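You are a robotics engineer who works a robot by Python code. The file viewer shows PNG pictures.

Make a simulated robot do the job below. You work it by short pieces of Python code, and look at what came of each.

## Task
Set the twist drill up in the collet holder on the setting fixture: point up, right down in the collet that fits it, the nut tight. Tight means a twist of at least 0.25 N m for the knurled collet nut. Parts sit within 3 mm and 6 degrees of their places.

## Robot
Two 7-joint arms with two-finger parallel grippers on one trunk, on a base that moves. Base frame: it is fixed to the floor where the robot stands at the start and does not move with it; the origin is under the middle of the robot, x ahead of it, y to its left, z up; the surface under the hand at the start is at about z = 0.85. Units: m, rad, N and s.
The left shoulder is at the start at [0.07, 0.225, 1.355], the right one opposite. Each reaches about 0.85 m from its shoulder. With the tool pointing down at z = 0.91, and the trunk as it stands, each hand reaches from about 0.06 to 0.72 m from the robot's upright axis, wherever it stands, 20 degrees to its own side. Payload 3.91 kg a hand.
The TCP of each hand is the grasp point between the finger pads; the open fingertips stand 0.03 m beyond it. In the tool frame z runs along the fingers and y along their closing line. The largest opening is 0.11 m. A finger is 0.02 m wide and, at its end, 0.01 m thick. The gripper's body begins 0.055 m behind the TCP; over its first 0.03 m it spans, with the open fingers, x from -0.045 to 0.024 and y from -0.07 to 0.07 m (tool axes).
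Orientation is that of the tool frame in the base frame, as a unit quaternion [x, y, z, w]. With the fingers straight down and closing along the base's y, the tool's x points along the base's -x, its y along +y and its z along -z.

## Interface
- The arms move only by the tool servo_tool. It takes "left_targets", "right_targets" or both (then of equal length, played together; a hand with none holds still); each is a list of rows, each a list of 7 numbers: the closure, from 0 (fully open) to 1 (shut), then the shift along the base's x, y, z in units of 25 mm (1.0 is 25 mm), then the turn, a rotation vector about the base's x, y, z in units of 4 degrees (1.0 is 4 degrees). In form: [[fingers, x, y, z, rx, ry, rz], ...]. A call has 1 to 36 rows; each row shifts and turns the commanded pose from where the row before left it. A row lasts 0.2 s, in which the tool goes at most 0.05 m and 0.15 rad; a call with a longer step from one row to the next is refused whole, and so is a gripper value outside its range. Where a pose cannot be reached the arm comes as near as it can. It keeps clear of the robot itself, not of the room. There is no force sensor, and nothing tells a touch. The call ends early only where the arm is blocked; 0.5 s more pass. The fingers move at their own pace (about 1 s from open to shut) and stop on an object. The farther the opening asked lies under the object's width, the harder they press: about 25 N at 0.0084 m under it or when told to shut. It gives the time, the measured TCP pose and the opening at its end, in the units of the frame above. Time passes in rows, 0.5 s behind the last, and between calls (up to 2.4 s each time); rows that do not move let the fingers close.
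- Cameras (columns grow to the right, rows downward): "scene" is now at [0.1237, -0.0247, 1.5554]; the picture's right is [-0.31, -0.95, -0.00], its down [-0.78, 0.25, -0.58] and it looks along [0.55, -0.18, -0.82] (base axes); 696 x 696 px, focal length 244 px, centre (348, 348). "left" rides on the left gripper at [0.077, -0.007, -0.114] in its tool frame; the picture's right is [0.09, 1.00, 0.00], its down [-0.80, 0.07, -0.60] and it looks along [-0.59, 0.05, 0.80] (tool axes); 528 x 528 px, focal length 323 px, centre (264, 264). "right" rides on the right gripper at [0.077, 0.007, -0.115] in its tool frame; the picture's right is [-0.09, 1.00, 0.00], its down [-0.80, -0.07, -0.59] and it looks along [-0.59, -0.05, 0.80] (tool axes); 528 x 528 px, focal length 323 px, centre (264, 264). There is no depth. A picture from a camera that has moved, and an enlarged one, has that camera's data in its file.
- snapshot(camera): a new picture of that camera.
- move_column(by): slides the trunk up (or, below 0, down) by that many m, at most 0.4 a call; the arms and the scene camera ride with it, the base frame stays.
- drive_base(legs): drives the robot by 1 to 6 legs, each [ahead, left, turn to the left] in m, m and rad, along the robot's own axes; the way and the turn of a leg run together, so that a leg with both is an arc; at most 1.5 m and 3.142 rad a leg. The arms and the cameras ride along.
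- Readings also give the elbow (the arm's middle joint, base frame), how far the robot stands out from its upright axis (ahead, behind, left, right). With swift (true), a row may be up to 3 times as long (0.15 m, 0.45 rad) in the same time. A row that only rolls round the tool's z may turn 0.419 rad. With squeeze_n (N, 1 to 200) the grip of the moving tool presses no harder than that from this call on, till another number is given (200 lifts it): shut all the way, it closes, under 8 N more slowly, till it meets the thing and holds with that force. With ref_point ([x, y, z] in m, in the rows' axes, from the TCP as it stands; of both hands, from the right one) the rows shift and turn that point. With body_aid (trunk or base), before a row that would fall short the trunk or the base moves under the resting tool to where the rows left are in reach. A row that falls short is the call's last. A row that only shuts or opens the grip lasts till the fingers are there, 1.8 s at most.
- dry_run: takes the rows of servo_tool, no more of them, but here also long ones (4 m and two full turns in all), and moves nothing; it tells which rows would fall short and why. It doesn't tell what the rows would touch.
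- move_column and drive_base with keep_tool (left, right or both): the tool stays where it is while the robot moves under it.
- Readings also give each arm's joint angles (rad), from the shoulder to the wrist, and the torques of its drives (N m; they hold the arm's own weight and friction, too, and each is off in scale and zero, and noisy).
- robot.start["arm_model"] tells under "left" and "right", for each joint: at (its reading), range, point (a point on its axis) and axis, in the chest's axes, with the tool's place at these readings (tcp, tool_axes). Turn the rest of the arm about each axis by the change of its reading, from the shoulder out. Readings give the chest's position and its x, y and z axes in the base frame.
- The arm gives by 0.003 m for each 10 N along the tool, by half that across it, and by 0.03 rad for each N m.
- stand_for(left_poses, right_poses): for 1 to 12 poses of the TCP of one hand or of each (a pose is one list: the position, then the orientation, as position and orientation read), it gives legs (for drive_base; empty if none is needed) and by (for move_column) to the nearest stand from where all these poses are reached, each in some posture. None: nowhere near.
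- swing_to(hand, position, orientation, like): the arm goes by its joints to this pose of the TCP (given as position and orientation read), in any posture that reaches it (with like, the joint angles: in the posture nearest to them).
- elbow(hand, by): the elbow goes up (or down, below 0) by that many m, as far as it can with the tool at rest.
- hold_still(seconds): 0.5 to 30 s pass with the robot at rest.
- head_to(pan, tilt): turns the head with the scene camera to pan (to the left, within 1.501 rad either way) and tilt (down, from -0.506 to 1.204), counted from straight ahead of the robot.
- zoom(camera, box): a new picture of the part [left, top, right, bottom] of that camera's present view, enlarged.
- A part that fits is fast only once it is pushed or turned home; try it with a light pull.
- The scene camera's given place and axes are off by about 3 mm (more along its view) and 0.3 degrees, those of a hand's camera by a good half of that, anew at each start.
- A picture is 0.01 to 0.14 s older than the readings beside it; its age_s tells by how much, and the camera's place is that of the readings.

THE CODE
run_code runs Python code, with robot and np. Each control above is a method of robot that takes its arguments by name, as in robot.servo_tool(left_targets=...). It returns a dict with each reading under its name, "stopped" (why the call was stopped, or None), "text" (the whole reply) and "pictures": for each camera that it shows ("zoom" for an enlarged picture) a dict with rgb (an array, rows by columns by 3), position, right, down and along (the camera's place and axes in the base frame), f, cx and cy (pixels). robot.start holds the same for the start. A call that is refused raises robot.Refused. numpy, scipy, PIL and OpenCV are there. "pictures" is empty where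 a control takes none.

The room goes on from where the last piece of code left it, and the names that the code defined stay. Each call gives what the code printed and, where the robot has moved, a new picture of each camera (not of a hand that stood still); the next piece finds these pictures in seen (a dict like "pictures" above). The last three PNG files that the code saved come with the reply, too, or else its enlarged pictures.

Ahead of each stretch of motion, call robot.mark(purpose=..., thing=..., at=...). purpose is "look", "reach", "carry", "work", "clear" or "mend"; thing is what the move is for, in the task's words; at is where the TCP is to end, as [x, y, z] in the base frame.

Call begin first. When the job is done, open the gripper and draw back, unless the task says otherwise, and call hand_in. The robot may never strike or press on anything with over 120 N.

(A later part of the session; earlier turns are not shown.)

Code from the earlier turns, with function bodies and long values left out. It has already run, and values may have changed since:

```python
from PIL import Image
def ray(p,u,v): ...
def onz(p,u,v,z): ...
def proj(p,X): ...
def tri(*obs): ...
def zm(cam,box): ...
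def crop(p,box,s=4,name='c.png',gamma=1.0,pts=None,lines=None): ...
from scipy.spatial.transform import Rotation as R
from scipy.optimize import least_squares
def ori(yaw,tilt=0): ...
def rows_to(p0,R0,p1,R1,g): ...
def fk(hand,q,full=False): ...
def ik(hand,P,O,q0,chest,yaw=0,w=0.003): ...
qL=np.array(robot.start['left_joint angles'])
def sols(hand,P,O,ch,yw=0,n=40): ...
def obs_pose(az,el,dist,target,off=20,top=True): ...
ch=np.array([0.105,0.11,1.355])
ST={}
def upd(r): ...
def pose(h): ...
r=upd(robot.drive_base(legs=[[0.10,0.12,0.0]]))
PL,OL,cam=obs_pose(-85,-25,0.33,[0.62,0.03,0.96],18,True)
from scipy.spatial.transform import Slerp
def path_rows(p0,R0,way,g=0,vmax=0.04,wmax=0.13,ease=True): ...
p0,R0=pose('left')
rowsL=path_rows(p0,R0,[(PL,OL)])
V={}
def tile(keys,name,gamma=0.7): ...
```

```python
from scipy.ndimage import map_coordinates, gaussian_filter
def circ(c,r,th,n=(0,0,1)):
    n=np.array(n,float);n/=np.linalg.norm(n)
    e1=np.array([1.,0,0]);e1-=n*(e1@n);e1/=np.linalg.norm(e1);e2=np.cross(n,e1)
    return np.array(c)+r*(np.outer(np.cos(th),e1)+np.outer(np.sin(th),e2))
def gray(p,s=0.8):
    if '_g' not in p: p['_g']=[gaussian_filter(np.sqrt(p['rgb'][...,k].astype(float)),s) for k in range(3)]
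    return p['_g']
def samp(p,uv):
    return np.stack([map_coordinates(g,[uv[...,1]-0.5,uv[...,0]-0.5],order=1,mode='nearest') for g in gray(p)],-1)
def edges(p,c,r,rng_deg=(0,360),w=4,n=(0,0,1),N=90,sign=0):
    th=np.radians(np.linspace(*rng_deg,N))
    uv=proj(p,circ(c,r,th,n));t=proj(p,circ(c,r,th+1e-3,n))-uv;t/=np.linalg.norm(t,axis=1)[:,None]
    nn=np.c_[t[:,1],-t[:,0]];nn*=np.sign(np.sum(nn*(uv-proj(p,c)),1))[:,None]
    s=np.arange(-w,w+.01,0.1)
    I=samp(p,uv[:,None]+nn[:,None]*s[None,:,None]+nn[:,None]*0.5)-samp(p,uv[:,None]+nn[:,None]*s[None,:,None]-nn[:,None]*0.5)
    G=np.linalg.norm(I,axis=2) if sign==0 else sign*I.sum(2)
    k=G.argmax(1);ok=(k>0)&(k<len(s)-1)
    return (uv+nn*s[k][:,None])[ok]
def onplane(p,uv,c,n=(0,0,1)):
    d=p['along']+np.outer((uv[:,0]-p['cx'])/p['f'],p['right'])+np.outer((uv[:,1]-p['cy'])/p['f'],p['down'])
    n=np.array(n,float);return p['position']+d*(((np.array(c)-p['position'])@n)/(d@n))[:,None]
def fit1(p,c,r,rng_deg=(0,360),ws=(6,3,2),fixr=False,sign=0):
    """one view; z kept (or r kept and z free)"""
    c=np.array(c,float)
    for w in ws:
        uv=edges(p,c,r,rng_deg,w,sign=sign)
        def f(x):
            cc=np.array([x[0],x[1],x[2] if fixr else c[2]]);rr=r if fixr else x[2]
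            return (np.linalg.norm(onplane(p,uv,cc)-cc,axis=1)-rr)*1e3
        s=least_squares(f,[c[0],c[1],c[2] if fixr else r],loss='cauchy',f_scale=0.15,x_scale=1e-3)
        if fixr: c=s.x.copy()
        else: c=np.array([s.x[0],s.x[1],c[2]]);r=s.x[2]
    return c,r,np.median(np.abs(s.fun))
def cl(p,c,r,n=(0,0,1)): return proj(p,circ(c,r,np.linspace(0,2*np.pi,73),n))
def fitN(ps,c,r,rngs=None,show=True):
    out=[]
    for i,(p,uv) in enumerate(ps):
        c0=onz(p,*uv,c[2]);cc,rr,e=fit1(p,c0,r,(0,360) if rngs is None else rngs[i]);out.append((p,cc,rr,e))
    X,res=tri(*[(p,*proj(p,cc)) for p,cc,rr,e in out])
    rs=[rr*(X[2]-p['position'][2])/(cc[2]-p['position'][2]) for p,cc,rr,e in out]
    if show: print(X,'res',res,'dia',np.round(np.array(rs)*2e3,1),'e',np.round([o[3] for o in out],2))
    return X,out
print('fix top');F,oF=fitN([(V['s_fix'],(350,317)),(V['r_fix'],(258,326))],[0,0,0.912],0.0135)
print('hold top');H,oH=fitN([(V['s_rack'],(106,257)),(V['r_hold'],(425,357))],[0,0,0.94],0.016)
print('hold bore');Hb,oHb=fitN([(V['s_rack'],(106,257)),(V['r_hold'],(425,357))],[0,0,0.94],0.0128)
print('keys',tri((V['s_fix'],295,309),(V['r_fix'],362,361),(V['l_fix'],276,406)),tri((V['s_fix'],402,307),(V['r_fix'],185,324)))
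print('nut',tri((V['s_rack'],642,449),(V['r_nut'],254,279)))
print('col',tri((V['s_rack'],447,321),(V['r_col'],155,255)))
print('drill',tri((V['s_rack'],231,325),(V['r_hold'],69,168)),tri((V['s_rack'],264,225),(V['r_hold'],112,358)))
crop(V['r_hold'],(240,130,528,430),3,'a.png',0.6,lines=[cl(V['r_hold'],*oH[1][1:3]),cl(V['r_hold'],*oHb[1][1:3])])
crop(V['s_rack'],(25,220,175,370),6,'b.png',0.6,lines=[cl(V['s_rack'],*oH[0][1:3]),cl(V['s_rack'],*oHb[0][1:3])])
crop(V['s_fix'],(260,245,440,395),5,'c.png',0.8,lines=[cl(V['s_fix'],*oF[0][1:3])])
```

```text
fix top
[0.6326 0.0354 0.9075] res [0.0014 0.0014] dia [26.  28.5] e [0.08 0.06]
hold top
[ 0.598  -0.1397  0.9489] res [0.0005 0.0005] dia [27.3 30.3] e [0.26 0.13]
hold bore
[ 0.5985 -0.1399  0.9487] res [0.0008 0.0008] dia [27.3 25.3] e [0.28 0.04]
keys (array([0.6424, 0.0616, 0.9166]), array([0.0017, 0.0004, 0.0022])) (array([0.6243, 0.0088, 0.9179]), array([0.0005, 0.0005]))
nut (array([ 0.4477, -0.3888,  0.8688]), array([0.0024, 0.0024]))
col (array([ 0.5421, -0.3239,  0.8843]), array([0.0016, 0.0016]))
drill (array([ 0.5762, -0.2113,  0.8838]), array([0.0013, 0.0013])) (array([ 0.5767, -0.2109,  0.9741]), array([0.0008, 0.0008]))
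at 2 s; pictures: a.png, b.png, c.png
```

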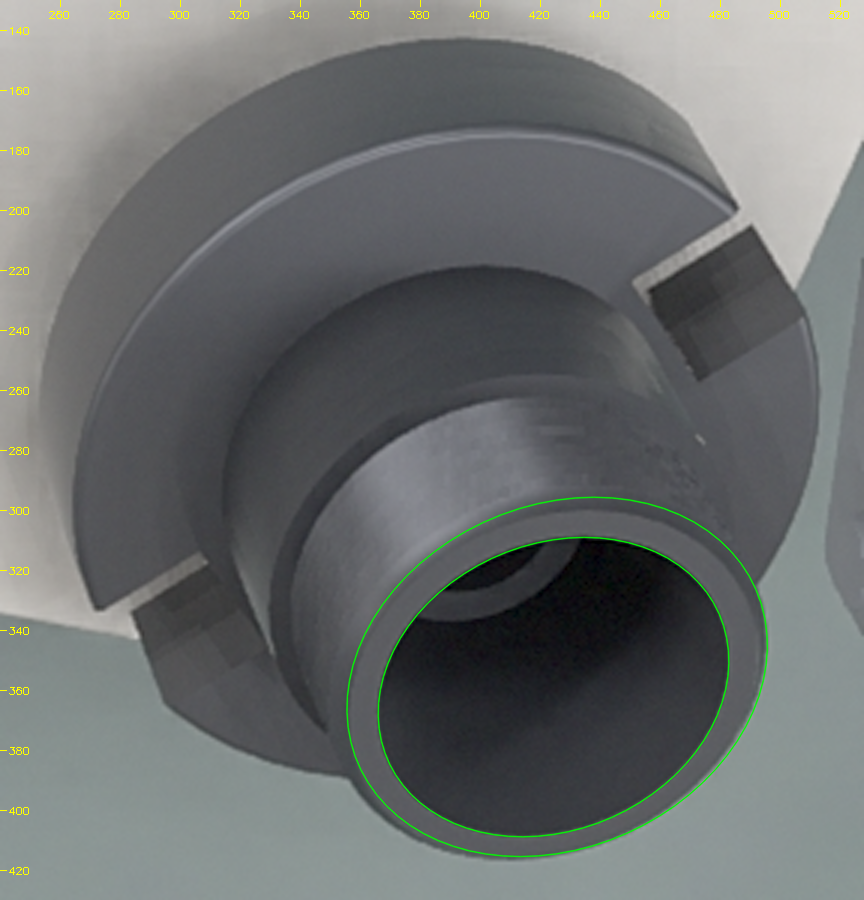

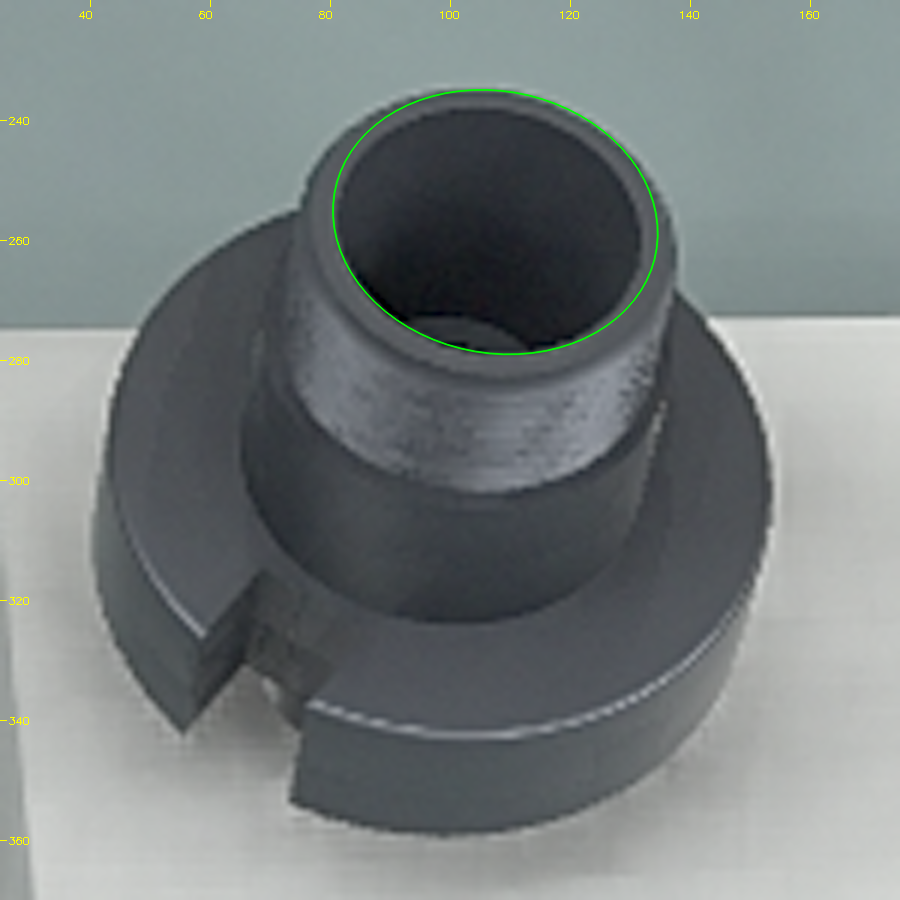

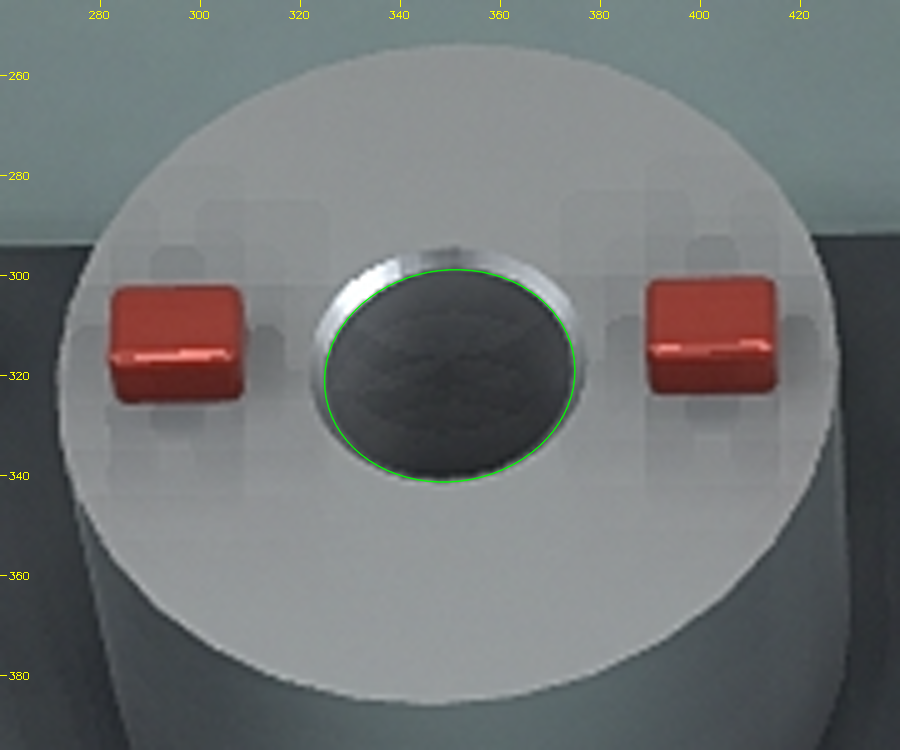

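```python
pr=V['r_hold'];ps=V['s_rack']
print('slot corners top')
cA=tri((ps,58.5,325.5),(pr,508,236));cB=tri((ps,77,337.5),(pr,486,200));print(cA,cB)
print('slot corner bottom',tri((ps,55.5,342.5),(pr,491,205)))
zt=0.913
for p,pts in [(pr,[(508,236),(486,200),(473,257),(451,224),(272,333),(295,364),(330,346),(309,313)]),(ps,[(58.5,325.5),(77,337.5),(68.5,315)])]:
    print([onz(p,*uv,zt)[:2].round(4) for uv in pts])
a=[onz(pr,*uv,zt)[:2] for uv in [(508,236),(486,200),(272,333),(295,364)]]
d=(a[0]+a[1]-a[2]-a[3])/2;print('slot dir',np.degrees(np.arctan2(d[1],d[0])),'len',np.linalg.norm(d),'w',np.linalg.norm(a[0]-a[1]),np.linalg.norm(a[2]-a[3]),'ctr',np.mean(a,0))
for k,uv in [('s_fix',(350,317)),('r_fix',(258,326)),('l_fix',(180,353))]:
    p=V[k]
    rr={'s_fix':(0,360),'r_fix':(-20,200),'l_fix':(0,150)}[k]
    print(k,fit1(p,onz(p,*uv,0.91),0.040,rr,ws=(10,5,2)))
kk=[onz(V['s_fix'],*uv,0.918) for uv in [(295.5,309),(402.5,307.3)]];d=kk[0]-kk[1];print('key dir',np.degrees(np.arctan2(d[1],d[0])),np.linalg.norm(d))
kk=[onz(V['r_fix'],*uv,0.918) for uv in [(362,361),(185,324)]];d=kk[0]-kk[1];print('key dir',np.degrees(np.arctan2(d[1],d[0])),np.linalg.norm(d))
print('key w',np.linalg.norm(onz(V['s_fix'],402,300.5,0.918)-onz(V['s_fix'],402,316,0.918)))
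kk=[onz(V['s_fix'],*uv,0.858) for uv in [(229,453),(497,449.5)]];d=kk[0]-kk[1];print('plate dir',np.degrees(np.arctan2(d[1],d[0])))
kk=[onz(V['r_fix'],*uv,0.858) for uv in [(492,134),(19,31)]];d=kk[0]-kk[1];print('plate dir',np.degrees(np.arctan2(d[1],d[0])))
print('fix top z',tri((V['s_fix'],350,316.5),(V['r_fix'],258.5,326),(V['l_fix'],181,353)))
```

```text
slot corners top
(array([ 0.5889, -0.1129,  0.912 ]), array([0.0012, 0.0012])) (array([ 0.579 , -0.1191,  0.9124]), array([0.0013, 0.0013]))
slot corner bottom (array([ 0.5887, -0.1126,  0.8961]), array([0.0014, 0.0014]))
[array([ 0.5898, -0.113 ]), array([ 0.5801, -0.119 ]), array([ 0.5945, -0.1205]), array([ 0.5855, -0.1264]), array([ 0.6107, -0.1662]), array([ 0.6198, -0.1603]), array([ 0.6155, -0.1522]), array([ 0.606 , -0.1577])]
[array([ 0.587 , -0.1124]), array([ 0.5772, -0.1188]), array([ 0.5914, -0.1198])]
slot dir 122.71774226187411 len 0.056128264942681264 w 0.011379522981790766 0.010844597659171867 ctr [ 0.6001 -0.1396]
s_fix (array([0.6306, 0.0355, 0.91  ]), np.float64(0.040364101111602387), np.float64(0.11011713835203107))
r_fix (array([0.6326, 0.0339, 0.91  ]), np.float64(0.040004001657637754), np.float64(0.07320832747836209))
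l_fix (array([0.6355, 0.0358, 0.91  ]), np.float64(0.03997453627590675), np.float64(0.05136538901985219))
key dir 73.00453779651144 0.05505101768114784
key dir 72.50096105335983 0.05366510600836255
key w 0.009453587940988025
plate dir 72.750355644848
plate dir 73.12055326093137
fix top z (array([0.6352, 0.0363, 0.9071]), array([0.0024, 0.0009, 0.003 ]))
at 2 s; pictures: none, as the robot has not moved
```

```python
FX=np.array([0.6328,0.0350,0.91]);HX=np.array([0.5995,-0.1397,0.949])
ch=np.array(ST['chest position'])
PL,OL,cam=obs_pose(-88,-22,0.32,[0.633,0.035,0.965],18,True)
print(PL,cam)
p0,R0=pose('left')
rowsL=path_rows(p0,R0,[(PL,OL)],wmax=0.14)
d=robot.dry_run(left_targets=rowsL);print(d['text'])
qn=np.array(ST['right_joint angles'])
for P,yw in [([0.5995,-0.1397,1.05],122.7),([0.5995,-0.1397,0.946],122.7),([0.633,0.035,1.03],72.8),([0.633,0.035,0.96],72.8)]:
    q,e,el=ik('right',P,ori(yw),np.array([1.7,0.55,-2.2,1.5,-1.0,0.15,0.6]),ch,0,0.001);print(q.round(2),round(e,4),el.round(2))
qh,e,el=ik('right',[0.5995,-0.1397,1.05],ori(122.7),np.array([1.7,0.55,-2.2,1.5,-1.0,0.15,0.6]),ch,0,0.001)
for s in np.linspace(0,1,9):
    p,o,pts=fk('right',qn+(qh-qn)*s,True);print(round(s,2),(p+ch).round(3),o[:,2].round(2),(pts[3]+ch).round(2))
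if d['text'].startswith('every row'):
    robot.mark(purpose='look',thing='setting fixture',at=PL.tolist())
    r=upd(robot.servo_tool(left_targets=rowsL));print(r['text'])
```

```text
[0.6194 0.223  1.0001] [0.6226 0.3315 1.0849]
every row is in reach
[ 1.94  0.76 -2.25  1.69 -1.13  0.22  0.31] 0.0 [ 0.39 -0.3   1.43]
[ 1.72  0.67 -2.32  1.55 -0.92  0.13  0.3 ] 0.0 [ 0.41 -0.28  1.38]
[ 1.69  0.31 -1.98  1.38 -1.23  0.19  1.38] 0.0 [ 0.46 -0.18  1.38]
[ 1.55  0.27 -2.01  1.27 -1.14  0.11  1.33] 0.0 [ 0.46 -0.17  1.34]
0.0 [ 0.445 -0.254  1.208] [ 0. -0. -1.] [ 0.17 -0.35  1.52]
0.12 [ 0.451 -0.266  1.181] [ 0.06  0.17 -0.98] [ 0.15 -0.38  1.47]
0.25 [ 0.465 -0.253  1.145] [ 0.1   0.33 -0.94] [ 0.15 -0.4   1.42]
0.38 [ 0.484 -0.218  1.11 ] [ 0.09  0.45 -0.89] [ 0.18 -0.4   1.37]
0.5 [ 0.504 -0.171  1.082] [ 0.04  0.52 -0.86] [ 0.22 -0.4   1.34]
0.62 [ 0.522 -0.126  1.06 ] [-0.03  0.51 -0.86] [ 0.27 -0.39  1.33]
0.75 [ 0.54  -0.099  1.044] [-0.08  0.42 -0.91] [ 0.32 -0.36  1.34]
0.88 [ 0.563 -0.101  1.037] [-0.07  0.24 -0.97] [ 0.36 -0.33  1.38]
1.0 [ 0.6  -0.14  1.05] [-0. -0. -1.] [ 0.39 -0.3   1.43]
time_s: 6.4
left_position: [0.6185, 0.2245, 1.0017]
left_orientation: [0.527, -0.509, 0.487, 0.476]
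left_opening: 0.1102
left_joint angles: [0.929, 0.815, -1.578, 1.257, -0.075, 1.061, -2.281]
left_joint torques: [14.05, 3.42, 7.02, 2.76, 1.25, 0.69, -0.06]
left_elbow: [0.3482, 0.55, 1.2215]
right_position: [0.4476, -0.2541, 1.2036]
right_orientation: [0.0, 1.0, 0.001, -0.001]
right_opening: 0.1101
right_joint angles: [0.106, 2.15, -0.003, 2.218, -1.283, 0.522, 2.262]
right_joint torques: [7.81, 10.75, 6.04, -5.04, 0.16, -0.04, -0.13]
right_elbow: [0.1729, -0.3567, 1.5201]
left joints allow a turn about the tool's z of: [1.745, -6.283]
trunk travel left (down, up): [-0.85, 0.09]
robot x, y, heading: [0.097, 0.1233, -0.001]
stands out: [0.588, 0.265, 0.493, 0.557]
chest position: [0.1047, 0.1198, 1.3545]
chest axes: [[1.0, -0.0002, -0.0032], [0.0002, 1.0, 0.0004], [0.0032, -0.0004, 1.0]]
head pan, tilt: [-0.316, 0.955]
at 6 s; pictures: scene, left
```

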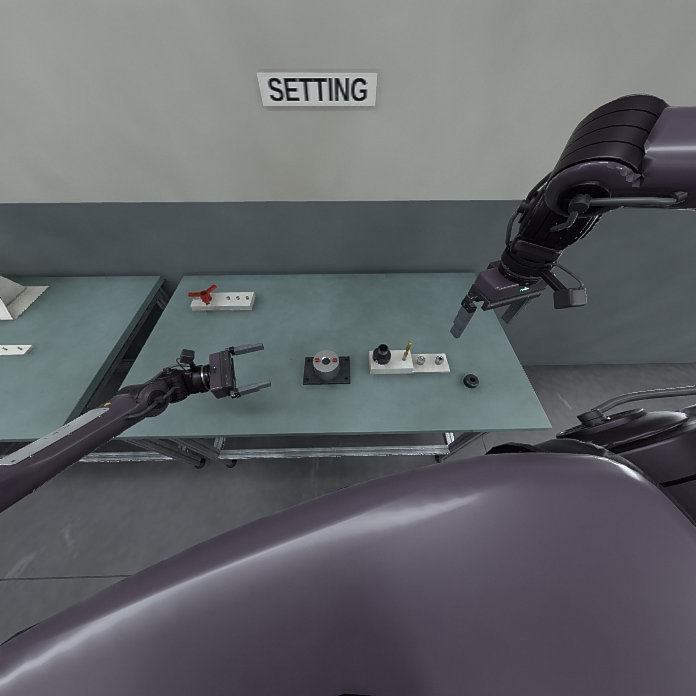

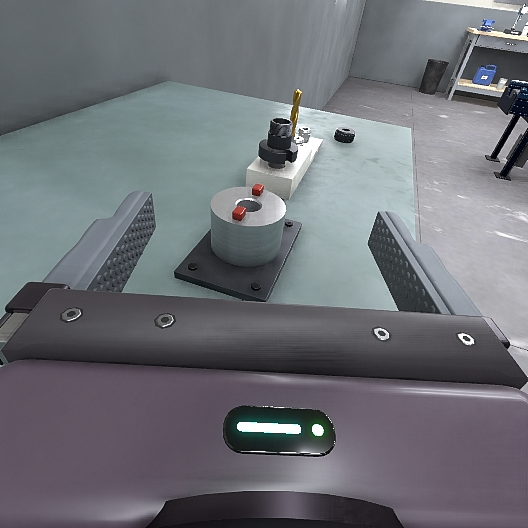

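```python
V['s_back']=zm('scene',[165,245,281,361])
V['l_fix2']=zm('left',[204,165,292,253])
V['l_rack2']=zm('left',[250,85,338,173])
V['l_nut2']=zm('left',[290,90,378,178])
tile(['s_back'],'a.png',0.9);tile(['l_fix2','l_rack2','l_nut2'],'b.png',0.7)
p=V['l_fix2']
for z in (0.908,0.91,0.912): print(fit1(p,onz(p,264,243,z),0.040,(0,360),ws=(10,5,2)))
```

```text
(array([0.6334, 0.0311, 0.908 ]), np.float64(0.0402757666176591), np.float64(0.06125752110425209))
(array([0.6333, 0.0345, 0.91  ]), np.float64(0.039823085632391814), np.float64(0.0590865106506952))
(array([0.6332, 0.0379, 0.912 ]), np.float64(0.03937115328854278), np.float64(0.06079220340864111))
at 6 s; pictures: a.png, b.png
```

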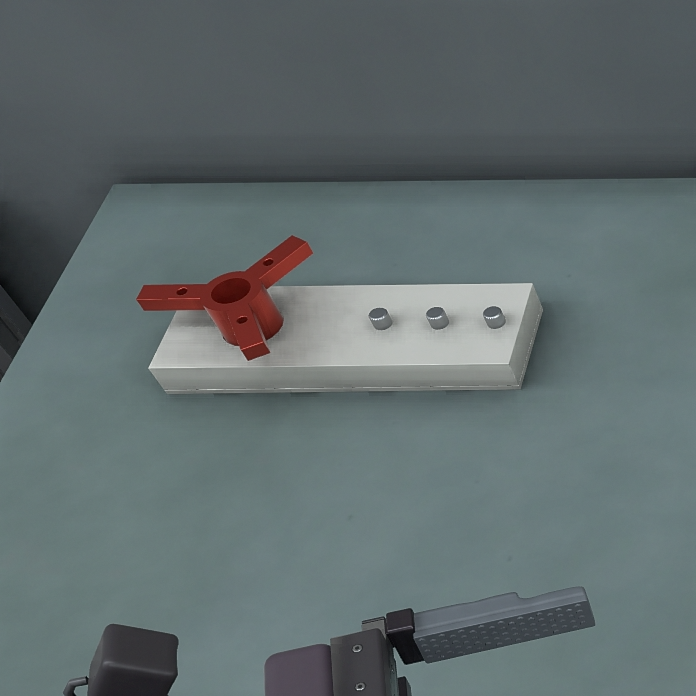

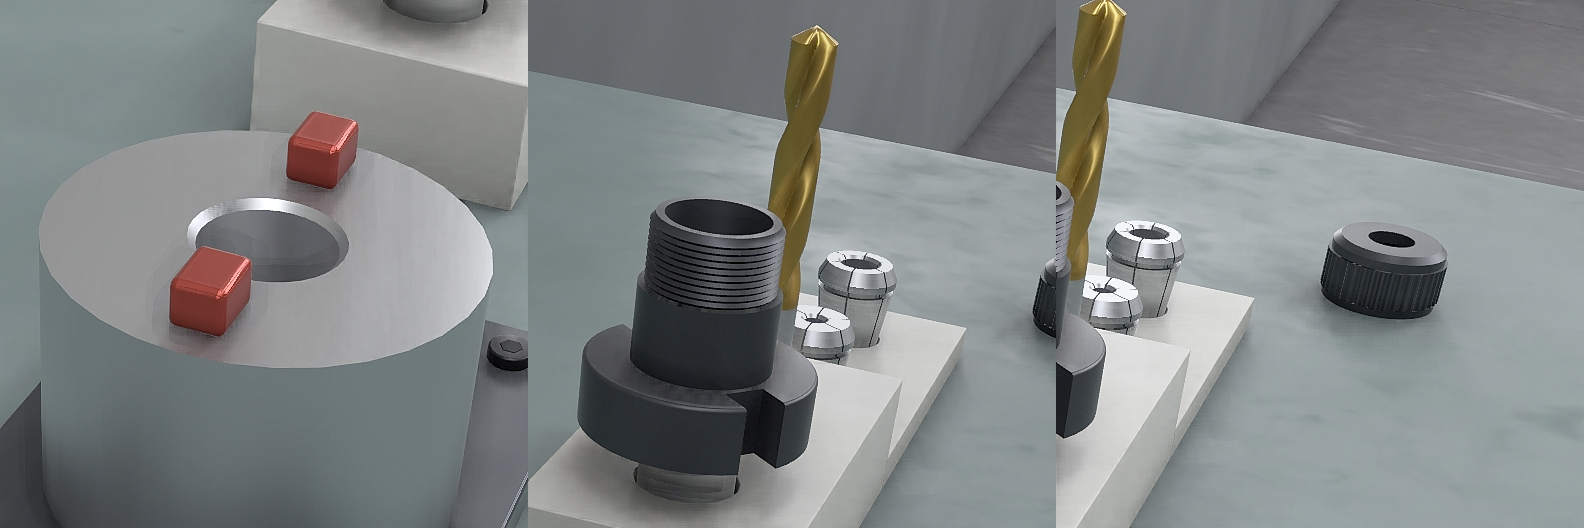

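```python
robot.mark(purpose='reach',thing='collet holder',at=[0.5995,-0.1397,0.947])
r=upd(robot.swing_to(hand='right',position=[0.5995,-0.1397,1.04],orientation=ori(122.7).as_quat().tolist(),like=qh.tolist()));print(r['text'])
```

```text
time_s: 11.3
left_position: [0.619, 0.2249, 1.0018]
left_orientation: [0.527, -0.509, 0.487, 0.476]
left_opening: 0.1102
left_joint angles: [0.929, 0.817, -1.58, 1.26, -0.072, 1.059, -2.281]
left_joint torques: [13.96, 4.28, 6.64, 3.17, 1.24, 0.66, -0.03]
left_elbow: [0.3445, 0.548, 1.2248]
right_position: [0.5996, -0.1392, 1.0404]
right_orientation: [0.878, -0.479, 0.0, 0.0]
right_opening: 0.1101
right_joint angles: [1.899, 0.784, -2.204, 1.693, -1.148, 0.18, 0.304]
right_joint torques: [17.13, -0.56, 7.42, -2.43, 0.14, -0.13, -0.09]
right_elbow: [0.384, -0.307, 1.4155]
trunk travel left (down, up): [-0.85, 0.09]
robot x, y, heading: [0.097, 0.1233, -0.001]
stands out: [0.588, 0.265, 0.494, 0.506]
chest position: [0.1067, 0.1203, 1.3559]
chest axes: [[1.0, -0.0002, -0.0044], [0.0002, 1.0, -0.0001], [0.0044, 0.0001, 1.0]]
head pan, tilt: [-0.316, 0.955]
at 11 s; pictures: scene, right
```

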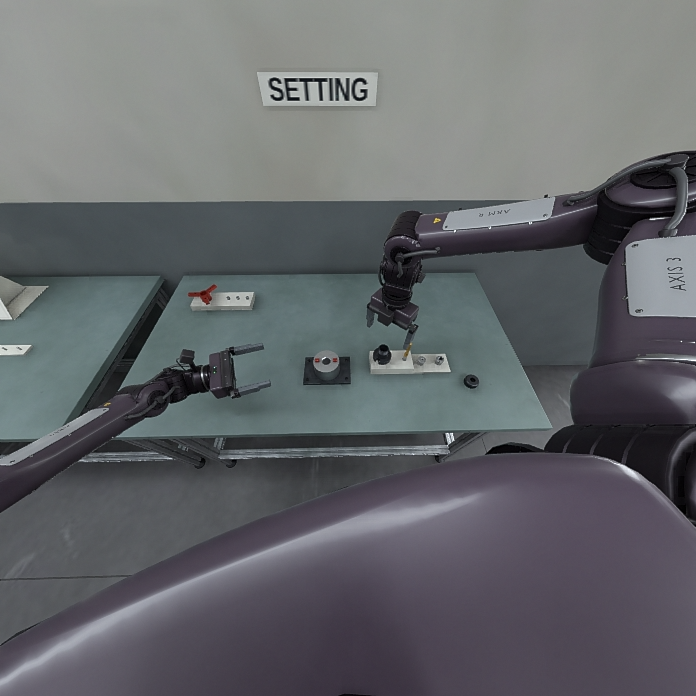

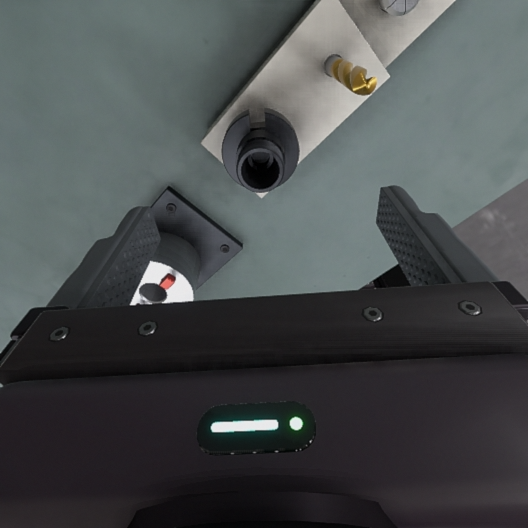

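```python
V['r_hold2']=zm('right',[212,102,312,202])
V['r_drill2']=zm('right',[305,30,393,118])
V['l_rack3']=zm('left',[250,85,338,173])
p=V['r_hold2']
o=[]
for k,uv in [('r_hold2',(254,362)),('l_rack3',(191,217)),('r_hold',(425,357))]:
    c,rr,e=fit1(V[k],onz(V[k],*uv,0.949),0.01265,ws=(8,3,2));print(k,c,rr,e);o.append((V[k],*proj(V[k],c)))
print(tri(*o),tri(*o[:2]))
c,rr,e=fit1(p,[0.5995,-0.1397,0.912],0.029,(-170,50),ws=(10,4,2));print(c,rr,e)
crop(p,(0,0,528,528),1.7,'a.png',0.6,lines=[cl(p,c,rr),cl(p,onz(p,*o[0][1:],0.949),0.01265)])
tile(['r_drill2','l_rack3'],'b.png')
```

```text
r_hold2 [ 0.6032 -0.14    0.949 ] 0.012628479957671029 0.02518908767976634
l_rack3 [ 0.6021 -0.1281  0.949 ] 0.012419331267241651 0.07542193471559311
r_hold [ 0.5992 -0.1399  0.949 ] 0.012633899671377949 0.03956123406730766
(array([ 0.6019, -0.1388,  0.9455]), array([0.0007, 0.0004, 0.0004])) (array([ 0.6021, -0.1388,  0.9457]), array([0.0005, 0.0005]))
[ 0.6    -0.1398  0.912 ] 0.02857233422737934 0.11207768064816492
at 11 s; pictures: a.png, b.png
```

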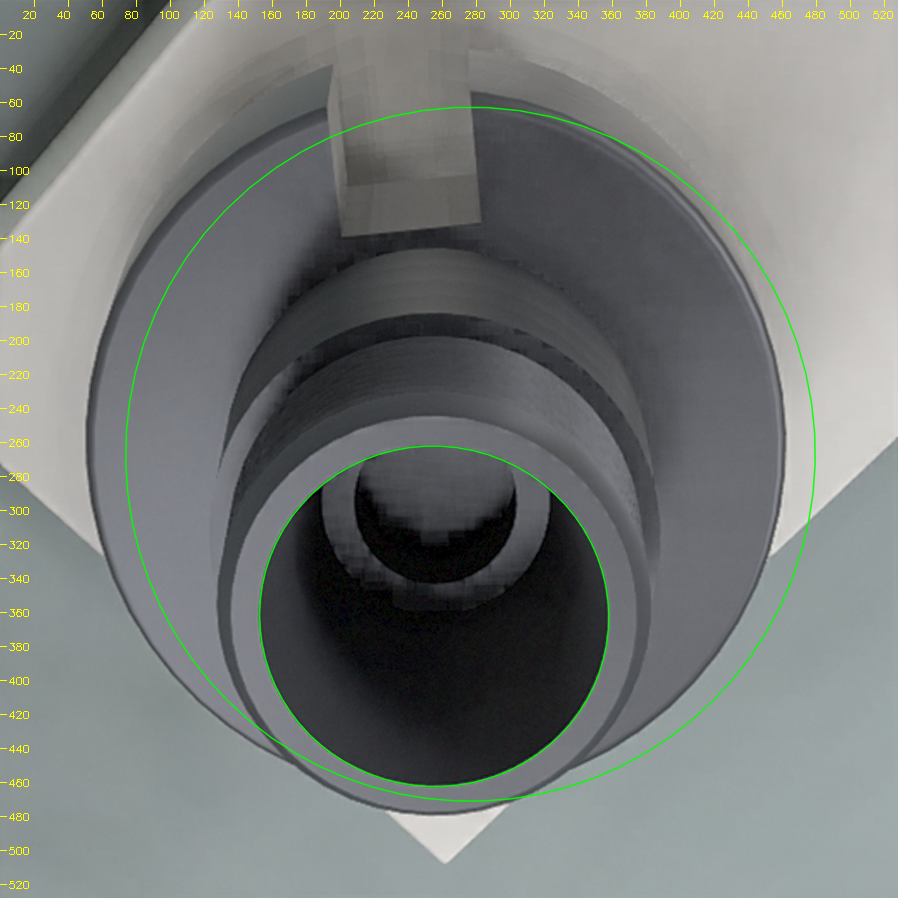

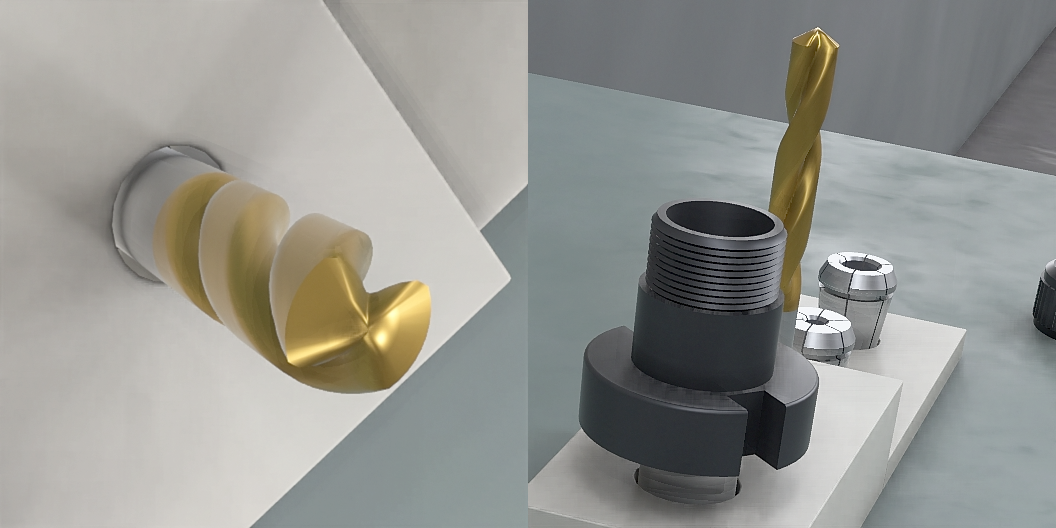

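```python
V['fa']=zm('right',[105,180,193,268]);V['fb']=zm('right',[345,160,433,248])
tile(['fa','fb'],'a.png',0.6)
p=V['r_hold2']
c,rr,e=fit1(p,[0.6019,-0.1388,0.909],0.029,(-180,180),ws=(14,6,2));print(c,rr,e)
pts=[onz(p,*uv,0.909) for uv in [(193,62),(201,138.5),(276.5,53),(283,130)]]
print(np.array(pts))
m0=(pts[0]+pts[2])/2;m1=(pts[1]+pts[3])/2
for a,b in [(c,m0),(c,m1),(m1,m0)]:
    d=a-b;print(np.degrees(np.arctan2(d[1],d[0])))
print('slot w',np.linalg.norm(pts[0]-pts[2]),np.linalg.norm(pts[1]-pts[3]))
crop(p,(0,0,528,528),1.7,'b.png',0.6,lines=[cl(p,c,rr)])
P,O=pose('right')
print(O.inv().apply(p['position']-P),O.inv().apply(p['along']),O.inv().apply(p['right']))
```

```text
[ 0.6025 -0.1383  0.909 ] 0.029343045255933103 0.03957502942971043
[[ 0.6229 -0.1595  0.909 ]
 [ 0.6177 -0.1513  0.909 ]
 [ 0.6136 -0.1656  0.909 ]
 [ 0.6083 -0.1575  0.909 ]]
123.00180622474466
123.18001476775949
122.64906355210357
slot w 0.011145501261521744 0.011218655329903965
[ 0.0787  0.0067 -0.1134] [-0.5929 -0.0534  0.8034] [-0.09    0.9959 -0.0003]
at 11 s; pictures: a.png, b.png
```

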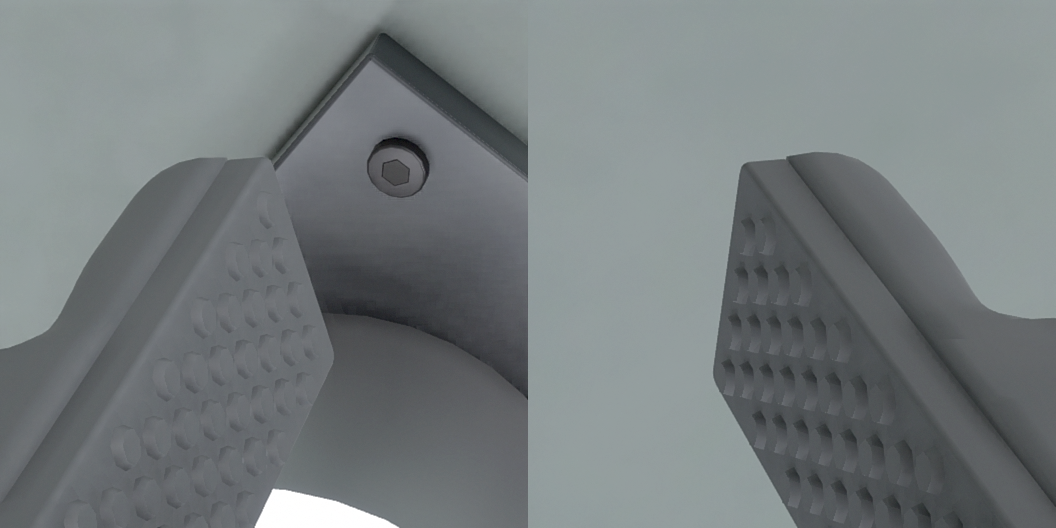

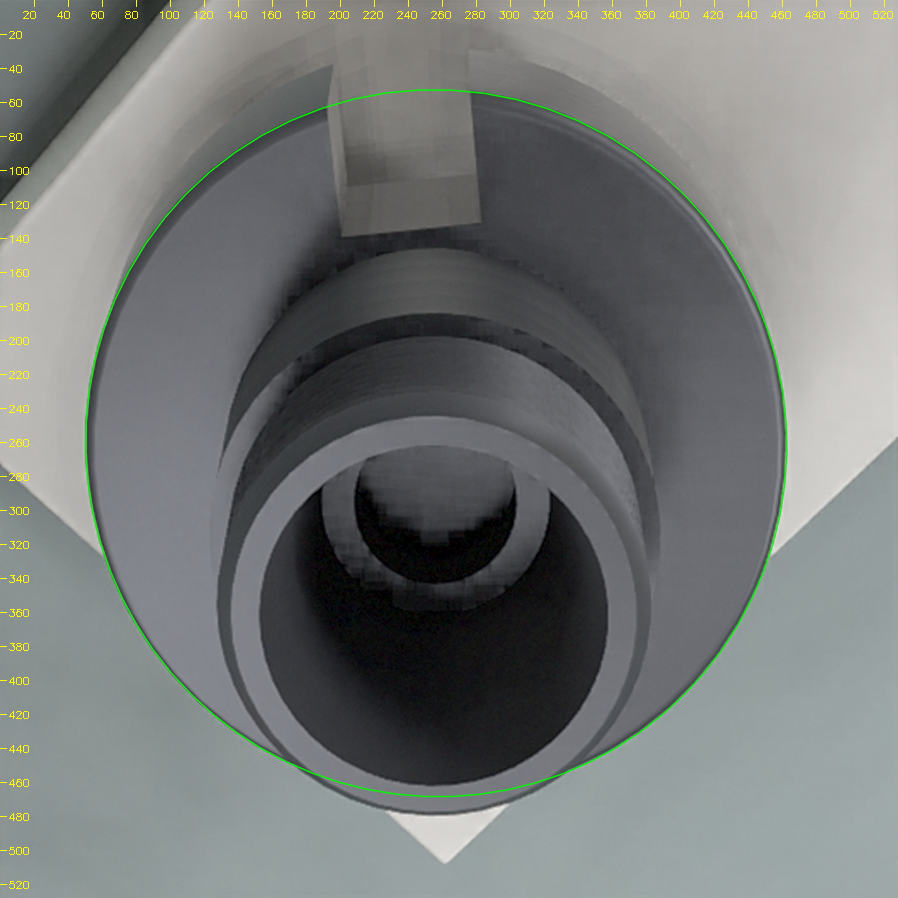

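```python
def totool(p,h='right'):
    P,O=pose(h);q={k:v for k,v in p.items()}
    q['position']=O.inv().apply(p['position']-P)
    for k in('right','down','along'): q[k]=O.inv().apply(p[k])
    return q
a=totool(V['fa']);b=totool(V['fb'])
for z in (0.028,0.029,0.03):
    print(z,[onz(a,*uv,z).round(4) for uv in [(270,156),(335,360)]],[onz(b,*uv,z).round(4) for uv in [(214,162),(184,381)]])
s0=robot.start['pictures']['right'];O=R.from_quat(robot.start['right_orientation']);print(O.inv().apply(s0['position']-np.array(robot.start['right_position'])),O.inv().apply(s0['along']))
for i in range(3):
    r=robot.snapshot(camera='right');print(r['pictures']['right']['position'],r['pictures']['right']['along'],r.get('right_position'),r.get('time_s'))
print(r['text'])
```

```text
0.028 [array([ 0.0139, -0.0542,  0.028 ]), array([-0.0055, -0.0544,  0.028 ])] [array([0.0137, 0.0551, 0.028 ]), array([-0.0056,  0.055 ,  0.028 ])]
0.029 [array([ 0.0134, -0.0546,  0.029 ]), array([-0.0061, -0.0548,  0.029 ])] [array([0.0132, 0.0554, 0.029 ]), array([-0.0062,  0.0553,  0.029 ])]
0.03 [array([ 0.0129, -0.0551,  0.03  ]), array([-0.0067, -0.0553,  0.03  ])] [array([0.0128, 0.0557, 0.03  ]), array([-0.0068,  0.0556,  0.03  ])]
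[ 0.0763  0.0064 -0.1134] [-0.5896 -0.0517  0.8061]
[ 0.6366 -0.209   1.1538] [-0.276   0.5275 -0.8034] None None
[ 0.6366 -0.209   1.1538] [-0.276   0.5275 -0.8034] None None
[ 0.6366 -0.209   1.1538] [-0.276   0.5275 -0.8034] None None
taken
at 11 s; pictures: none, as the robot has not moved
```

```python
d=robot.dry_run(right_targets=[[0,0,0,0,0,0,0]]);print(d.keys(),d['text'])
print(seen['right']['position'],seen['right']['along'],seen['right']['right'])
print(ST['right_position'],ST['right_orientation'])
def camR(p):
    M=np.array([p['right'],p['down'],p['along']]).T;u,_,vt=np.linalg.svd(M);return R.from_matrix(u@vt)
O0=R.from_quat(robot.start['right_orientation'])
MR=O0.inv()*camR(s0);Mt=O0.inv().apply(s0['position']-np.array(robot.start['right_position']))
def tcp_from_cam(p):
    O=camR(p)*MR.inv();return p['position']-O.apply(Mt),O
for p in (V['r_hold'],V['r_hold2']):
    P,O=tcp_from_cam(p);print(P,O.as_quat())
```

```text
dict_keys(['stopped', 'text', 'every row is in reach', 'pictures']) every row is in reach
[ 0.6366 -0.209   1.1538] [-0.276   0.5275 -0.8034] [-0.8861 -0.4634  0.0003]
[0.5996, -0.1392, 1.0404] [0.878, -0.479, 0.0, 0.0]
[ 0.4486 -0.2543  1.2046] [0.0002 1.     0.     0.0015]
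[ 0.6006 -0.1408  1.0408] [-0.8773  0.4799  0.0018  0.0013]
at 11 s; pictures: scene
```

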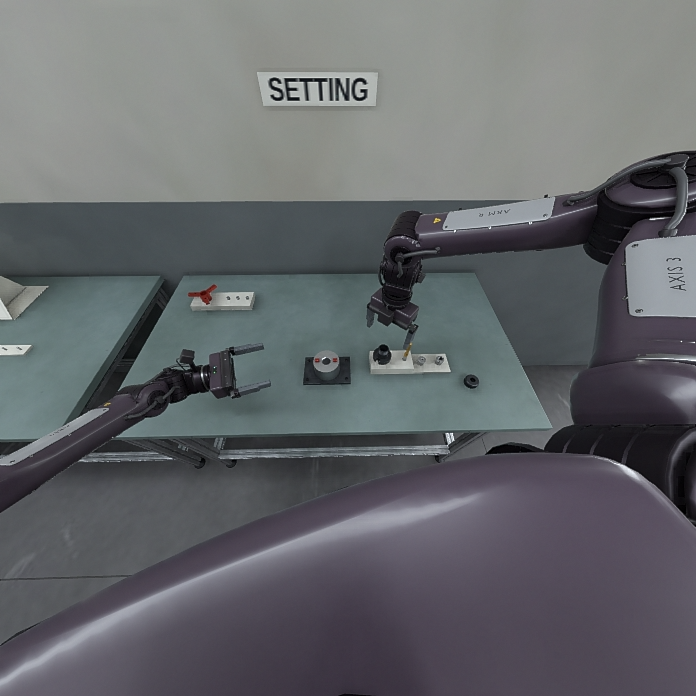

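```python
MRs=[O0.inv()*camR(s0),R.from_quat([0,1,0.001,-0.002]).inv()*camR(V['r_hold']),ori(122.7).inv()*camR(V['r_hold2'])]
MR=R.concatenate(MRs).mean();print([np.degrees((m*MR.inv()).as_rotvec()).round(2) for m in MRs])
Mt=np.array([0.077,0.007,-0.115])
def T(p,P=np.zeros(3),O=R.identity()):
    q=dict(p);M=(O*MR).as_matrix();q['position']=np.array(P)+O.apply(Mt);q['right'],q['down'],q['along']=M.T;return q
for it in range(3):
    a=T(V['fa']);b=T(V['fb'])
    c=np.array([onz(a,*uv,0.03) for uv in [(270,156),(335,360)]]+[onz(b,*uv,0.03) for uv in [(214,162),(184,381)]])
    Mt[:2]-=c.mean(0)[:2]
print(Mt,c)
CMD={'p':np.array([0.5995,-0.1397,1.04]),'O':ori(122.7),'g':0.0}
def W(p): return T(p,CMD['p'],CMD['O'])
p=W(V['r_hold2'])
for z in (0.9455,0.947):
    print(fit1(p,onz(p,254,362,z),0.01265,ws=(8,3,2)))
print(fit1(p,onz(p,257,260,0.909),0.029,ws=(8,3,2)))
```

```text
[array([-0.05,  0.22, -0.03]), array([ 0.07, -0.18, -0.  ]), array([-0.02, -0.03,  0.03])]
[ 0.0764  0.0064 -0.115 ] [[ 0.0099 -0.0559  0.03  ]
 [-0.0099 -0.0561  0.03  ]
 [ 0.0099  0.0561  0.03  ]
 [-0.0099  0.056   0.03  ]]
(array([ 0.6013, -0.1369,  0.9455]), np.float64(0.01291370274729408), np.float64(0.025231291955286027))
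(array([ 0.6015, -0.1374,  0.947 ]), np.float64(0.012820784098320688), np.float64(0.025599845115999165))
(array([ 0.6021, -0.138 ,  0.909 ]), np.float64(0.029417672166019745), np.float64(0.08567155412499833))
at 11 s; pictures: none, as the robot has not moved
```

```python
def go(way,g=None,vmax=0.04,wmax=0.13,extra=(),dry=True,show=True,ease=True,**kw):
    g=CMD['g'] if g is None else g
    rows=path_rows(CMD['p'],CMD['O'],way,g,vmax,wmax,ease) if way else []
    rows+=[[float(x),0,0,0,0,0,0] for x in extra]
    return play(rows,dry,show,**kw)
def play(rows,dry=True,show=True,**kw):
    rows=[[float(x) for x in r] for r in rows]
    if dry:
        d=robot.dry_run(right_targets=rows)
        if not d['text'].startswith('every row'): print('DRY',d['text']);raise RuntimeError('dry')
    r=upd(robot.servo_tool(right_targets=rows,**kw))
    for w in rows:
        CMD['p']=CMD['p']+np.array(w[1:4])*0.025;CMD['O']=R.from_rotvec(np.radians(np.array(w[4:7])*4))*CMD['O'];CMD['g']=w[0]
    if show: st()
    if r.get('stopped'): print(r['text']);raise RuntimeError('stopped')
    return r
def st():
    P,O=pose('right')
    print('t',ST['time_s'],'cmd',CMD['p'],'err mm',((P-CMD['p'])*1e3).round(1),'deg',np.degrees((O*CMD['O'].inv()).as_rotvec()).round(2),'open',ST['right_opening'])
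    print('   q',ST['right_joint angles'],'tau',ST['right_joint torques'],'chest z',ST['chest position'][2])
robot.mark(purpose='reach',thing='collet holder',at=[0.6018,-0.138,0.943])
r=go([([0.6018,-0.138,0.99],ori(122.9)),([0.6018,-0.138,0.943],ori(122.9))],g=[0.5,0.5],vmax=0.025,extra=[1.0])
V['r_g1']=zm('right',[190,150,340,300]);V['l_g1']=zm('left',[236,85,324,173]);tile(['r_g1','l_g1'],'a.png')
```

```text
t 13.6 cmd [ 0.6018 -0.138   0.943 ] err mm [ 0.5 -0.9  0.7] deg [-0.15  0.21 -0.03] open 0.0349
   q [1.658, 0.717, -2.199, 1.543, -1.002, 0.08, 0.257] tau [16.09, -0.19, 6.06, -1.51, 0.24, -0.11, -0.08] chest z 1.3528
at 14 s; pictures: scene, right, a.png
```

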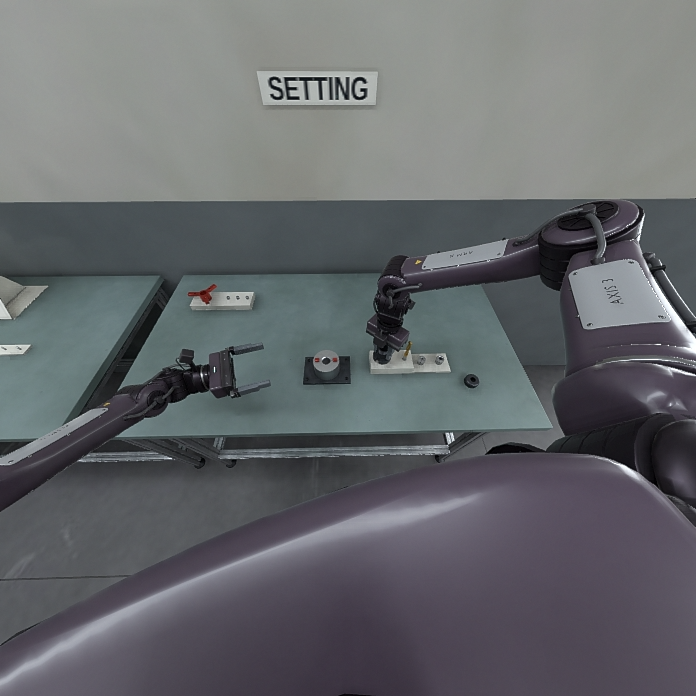

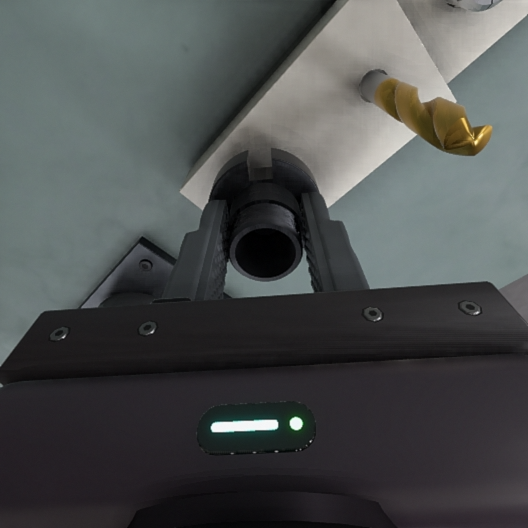

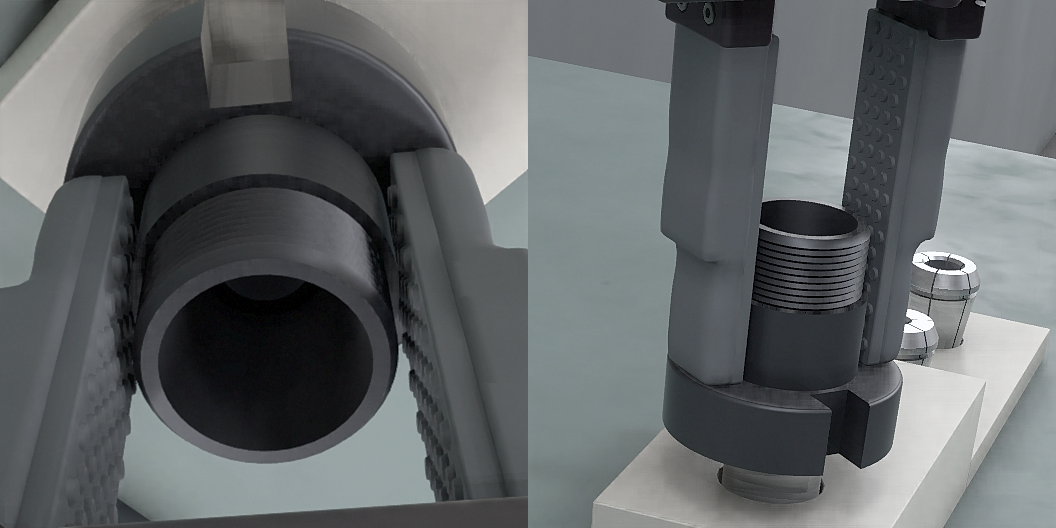

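```python
robot.mark(purpose='carry',thing='collet holder',at=[0.6333,0.035,0.96])
r=go([([0.6018,-0.138,0.995],ori(122.9)),([0.604,-0.125,1.025],ori(119)),([0.6333,0.035,1.025],ori(72.9))],vmax=0.028,wmax=0.12)
V['r_g2']=zm('right',[180,120,350,290]);V['l_g2']=zm('left',[185,95,325,235]);V['s_g2']=zm('scene',[268,290,384,406]);tile(['r_g2','l_g2'],'a.png');tile(['s_g2'],'b.png')
```

```text
t 16.4 cmd [0.6333 0.035  1.025 ] err mm [ 0.6  0.4 -0.2] deg [ 0.12  0.23 -0.15] open 0.0
   q [1.67, 0.323, -1.944, 1.388, -1.246, 0.154, 1.374] tau [19.23, 1.18, 7.3, -2.38, 0.27, -0.11, -0.19] chest z 1.3554
at 16 s; pictures: scene, right, a.png, b.png
```

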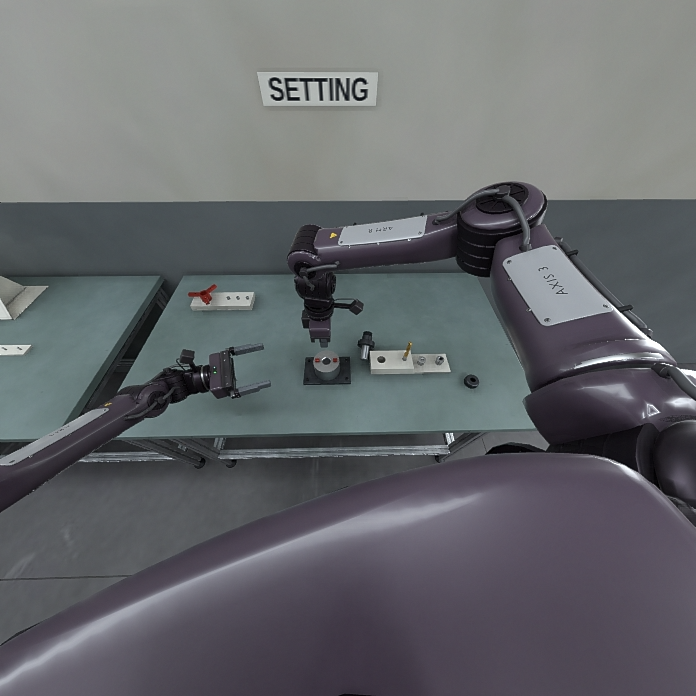

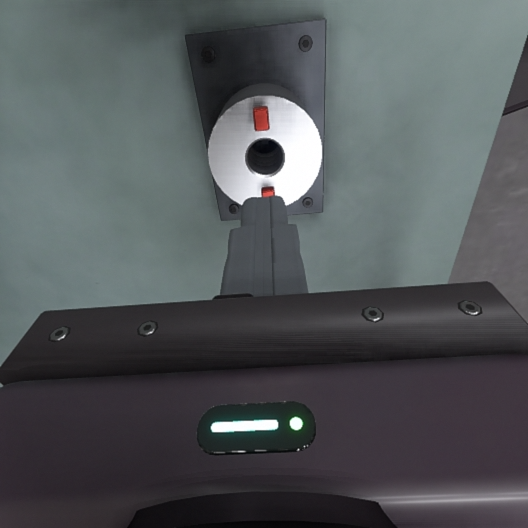

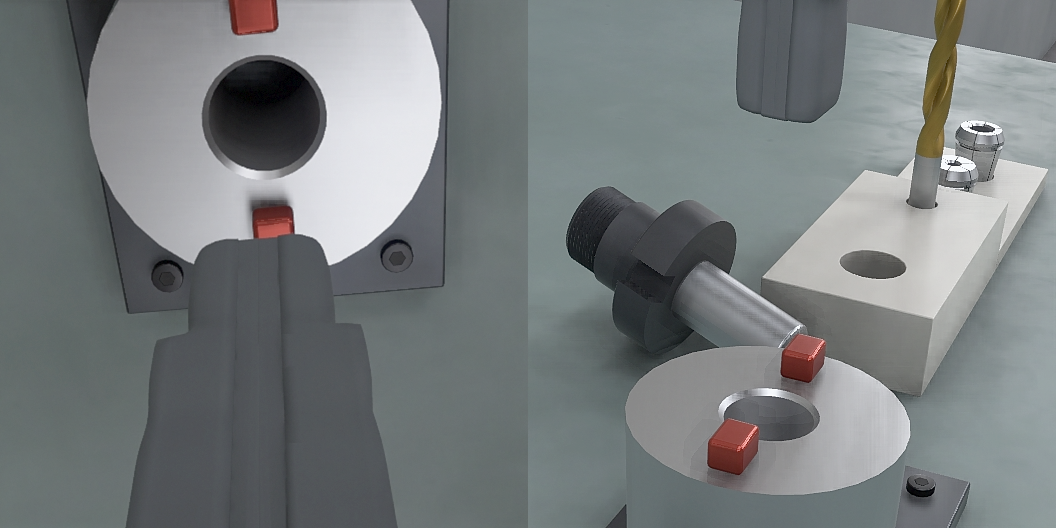

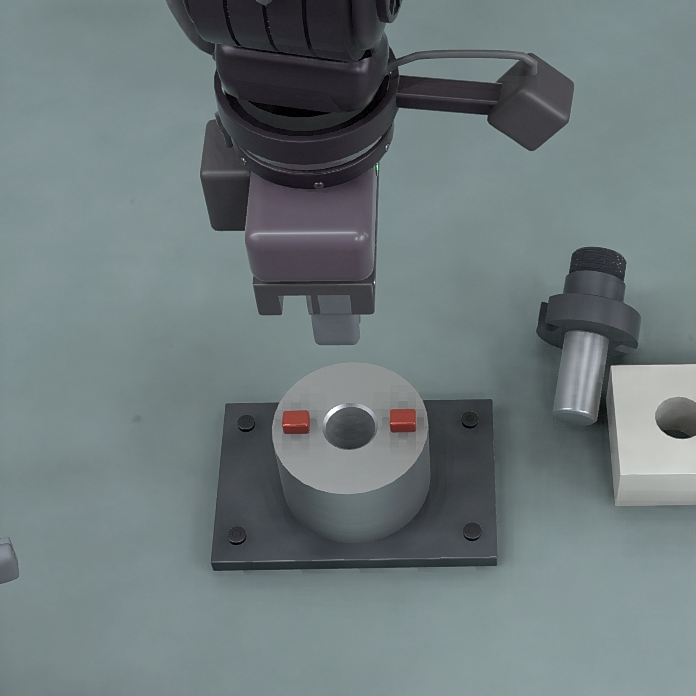

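```python
V['l_ly']=zm('left',[185,120,273,208]);V['s_ly']=zm('scene',[320,290,436,406]);V['r_fix3']=zm('right',[200,90,330,220])
crop(V['l_ly'],(0,0,528,528),1.8,'a.png',0.55)
crop(V['s_ly'],(200,220,400,450),4.5,'b.png',0.55)
crop(V['r_fix3'],(0,0,528,528),1.5,'c.png',1.0)
```

```text
at 17 s; pictures: a.png, b.png, c.png
```

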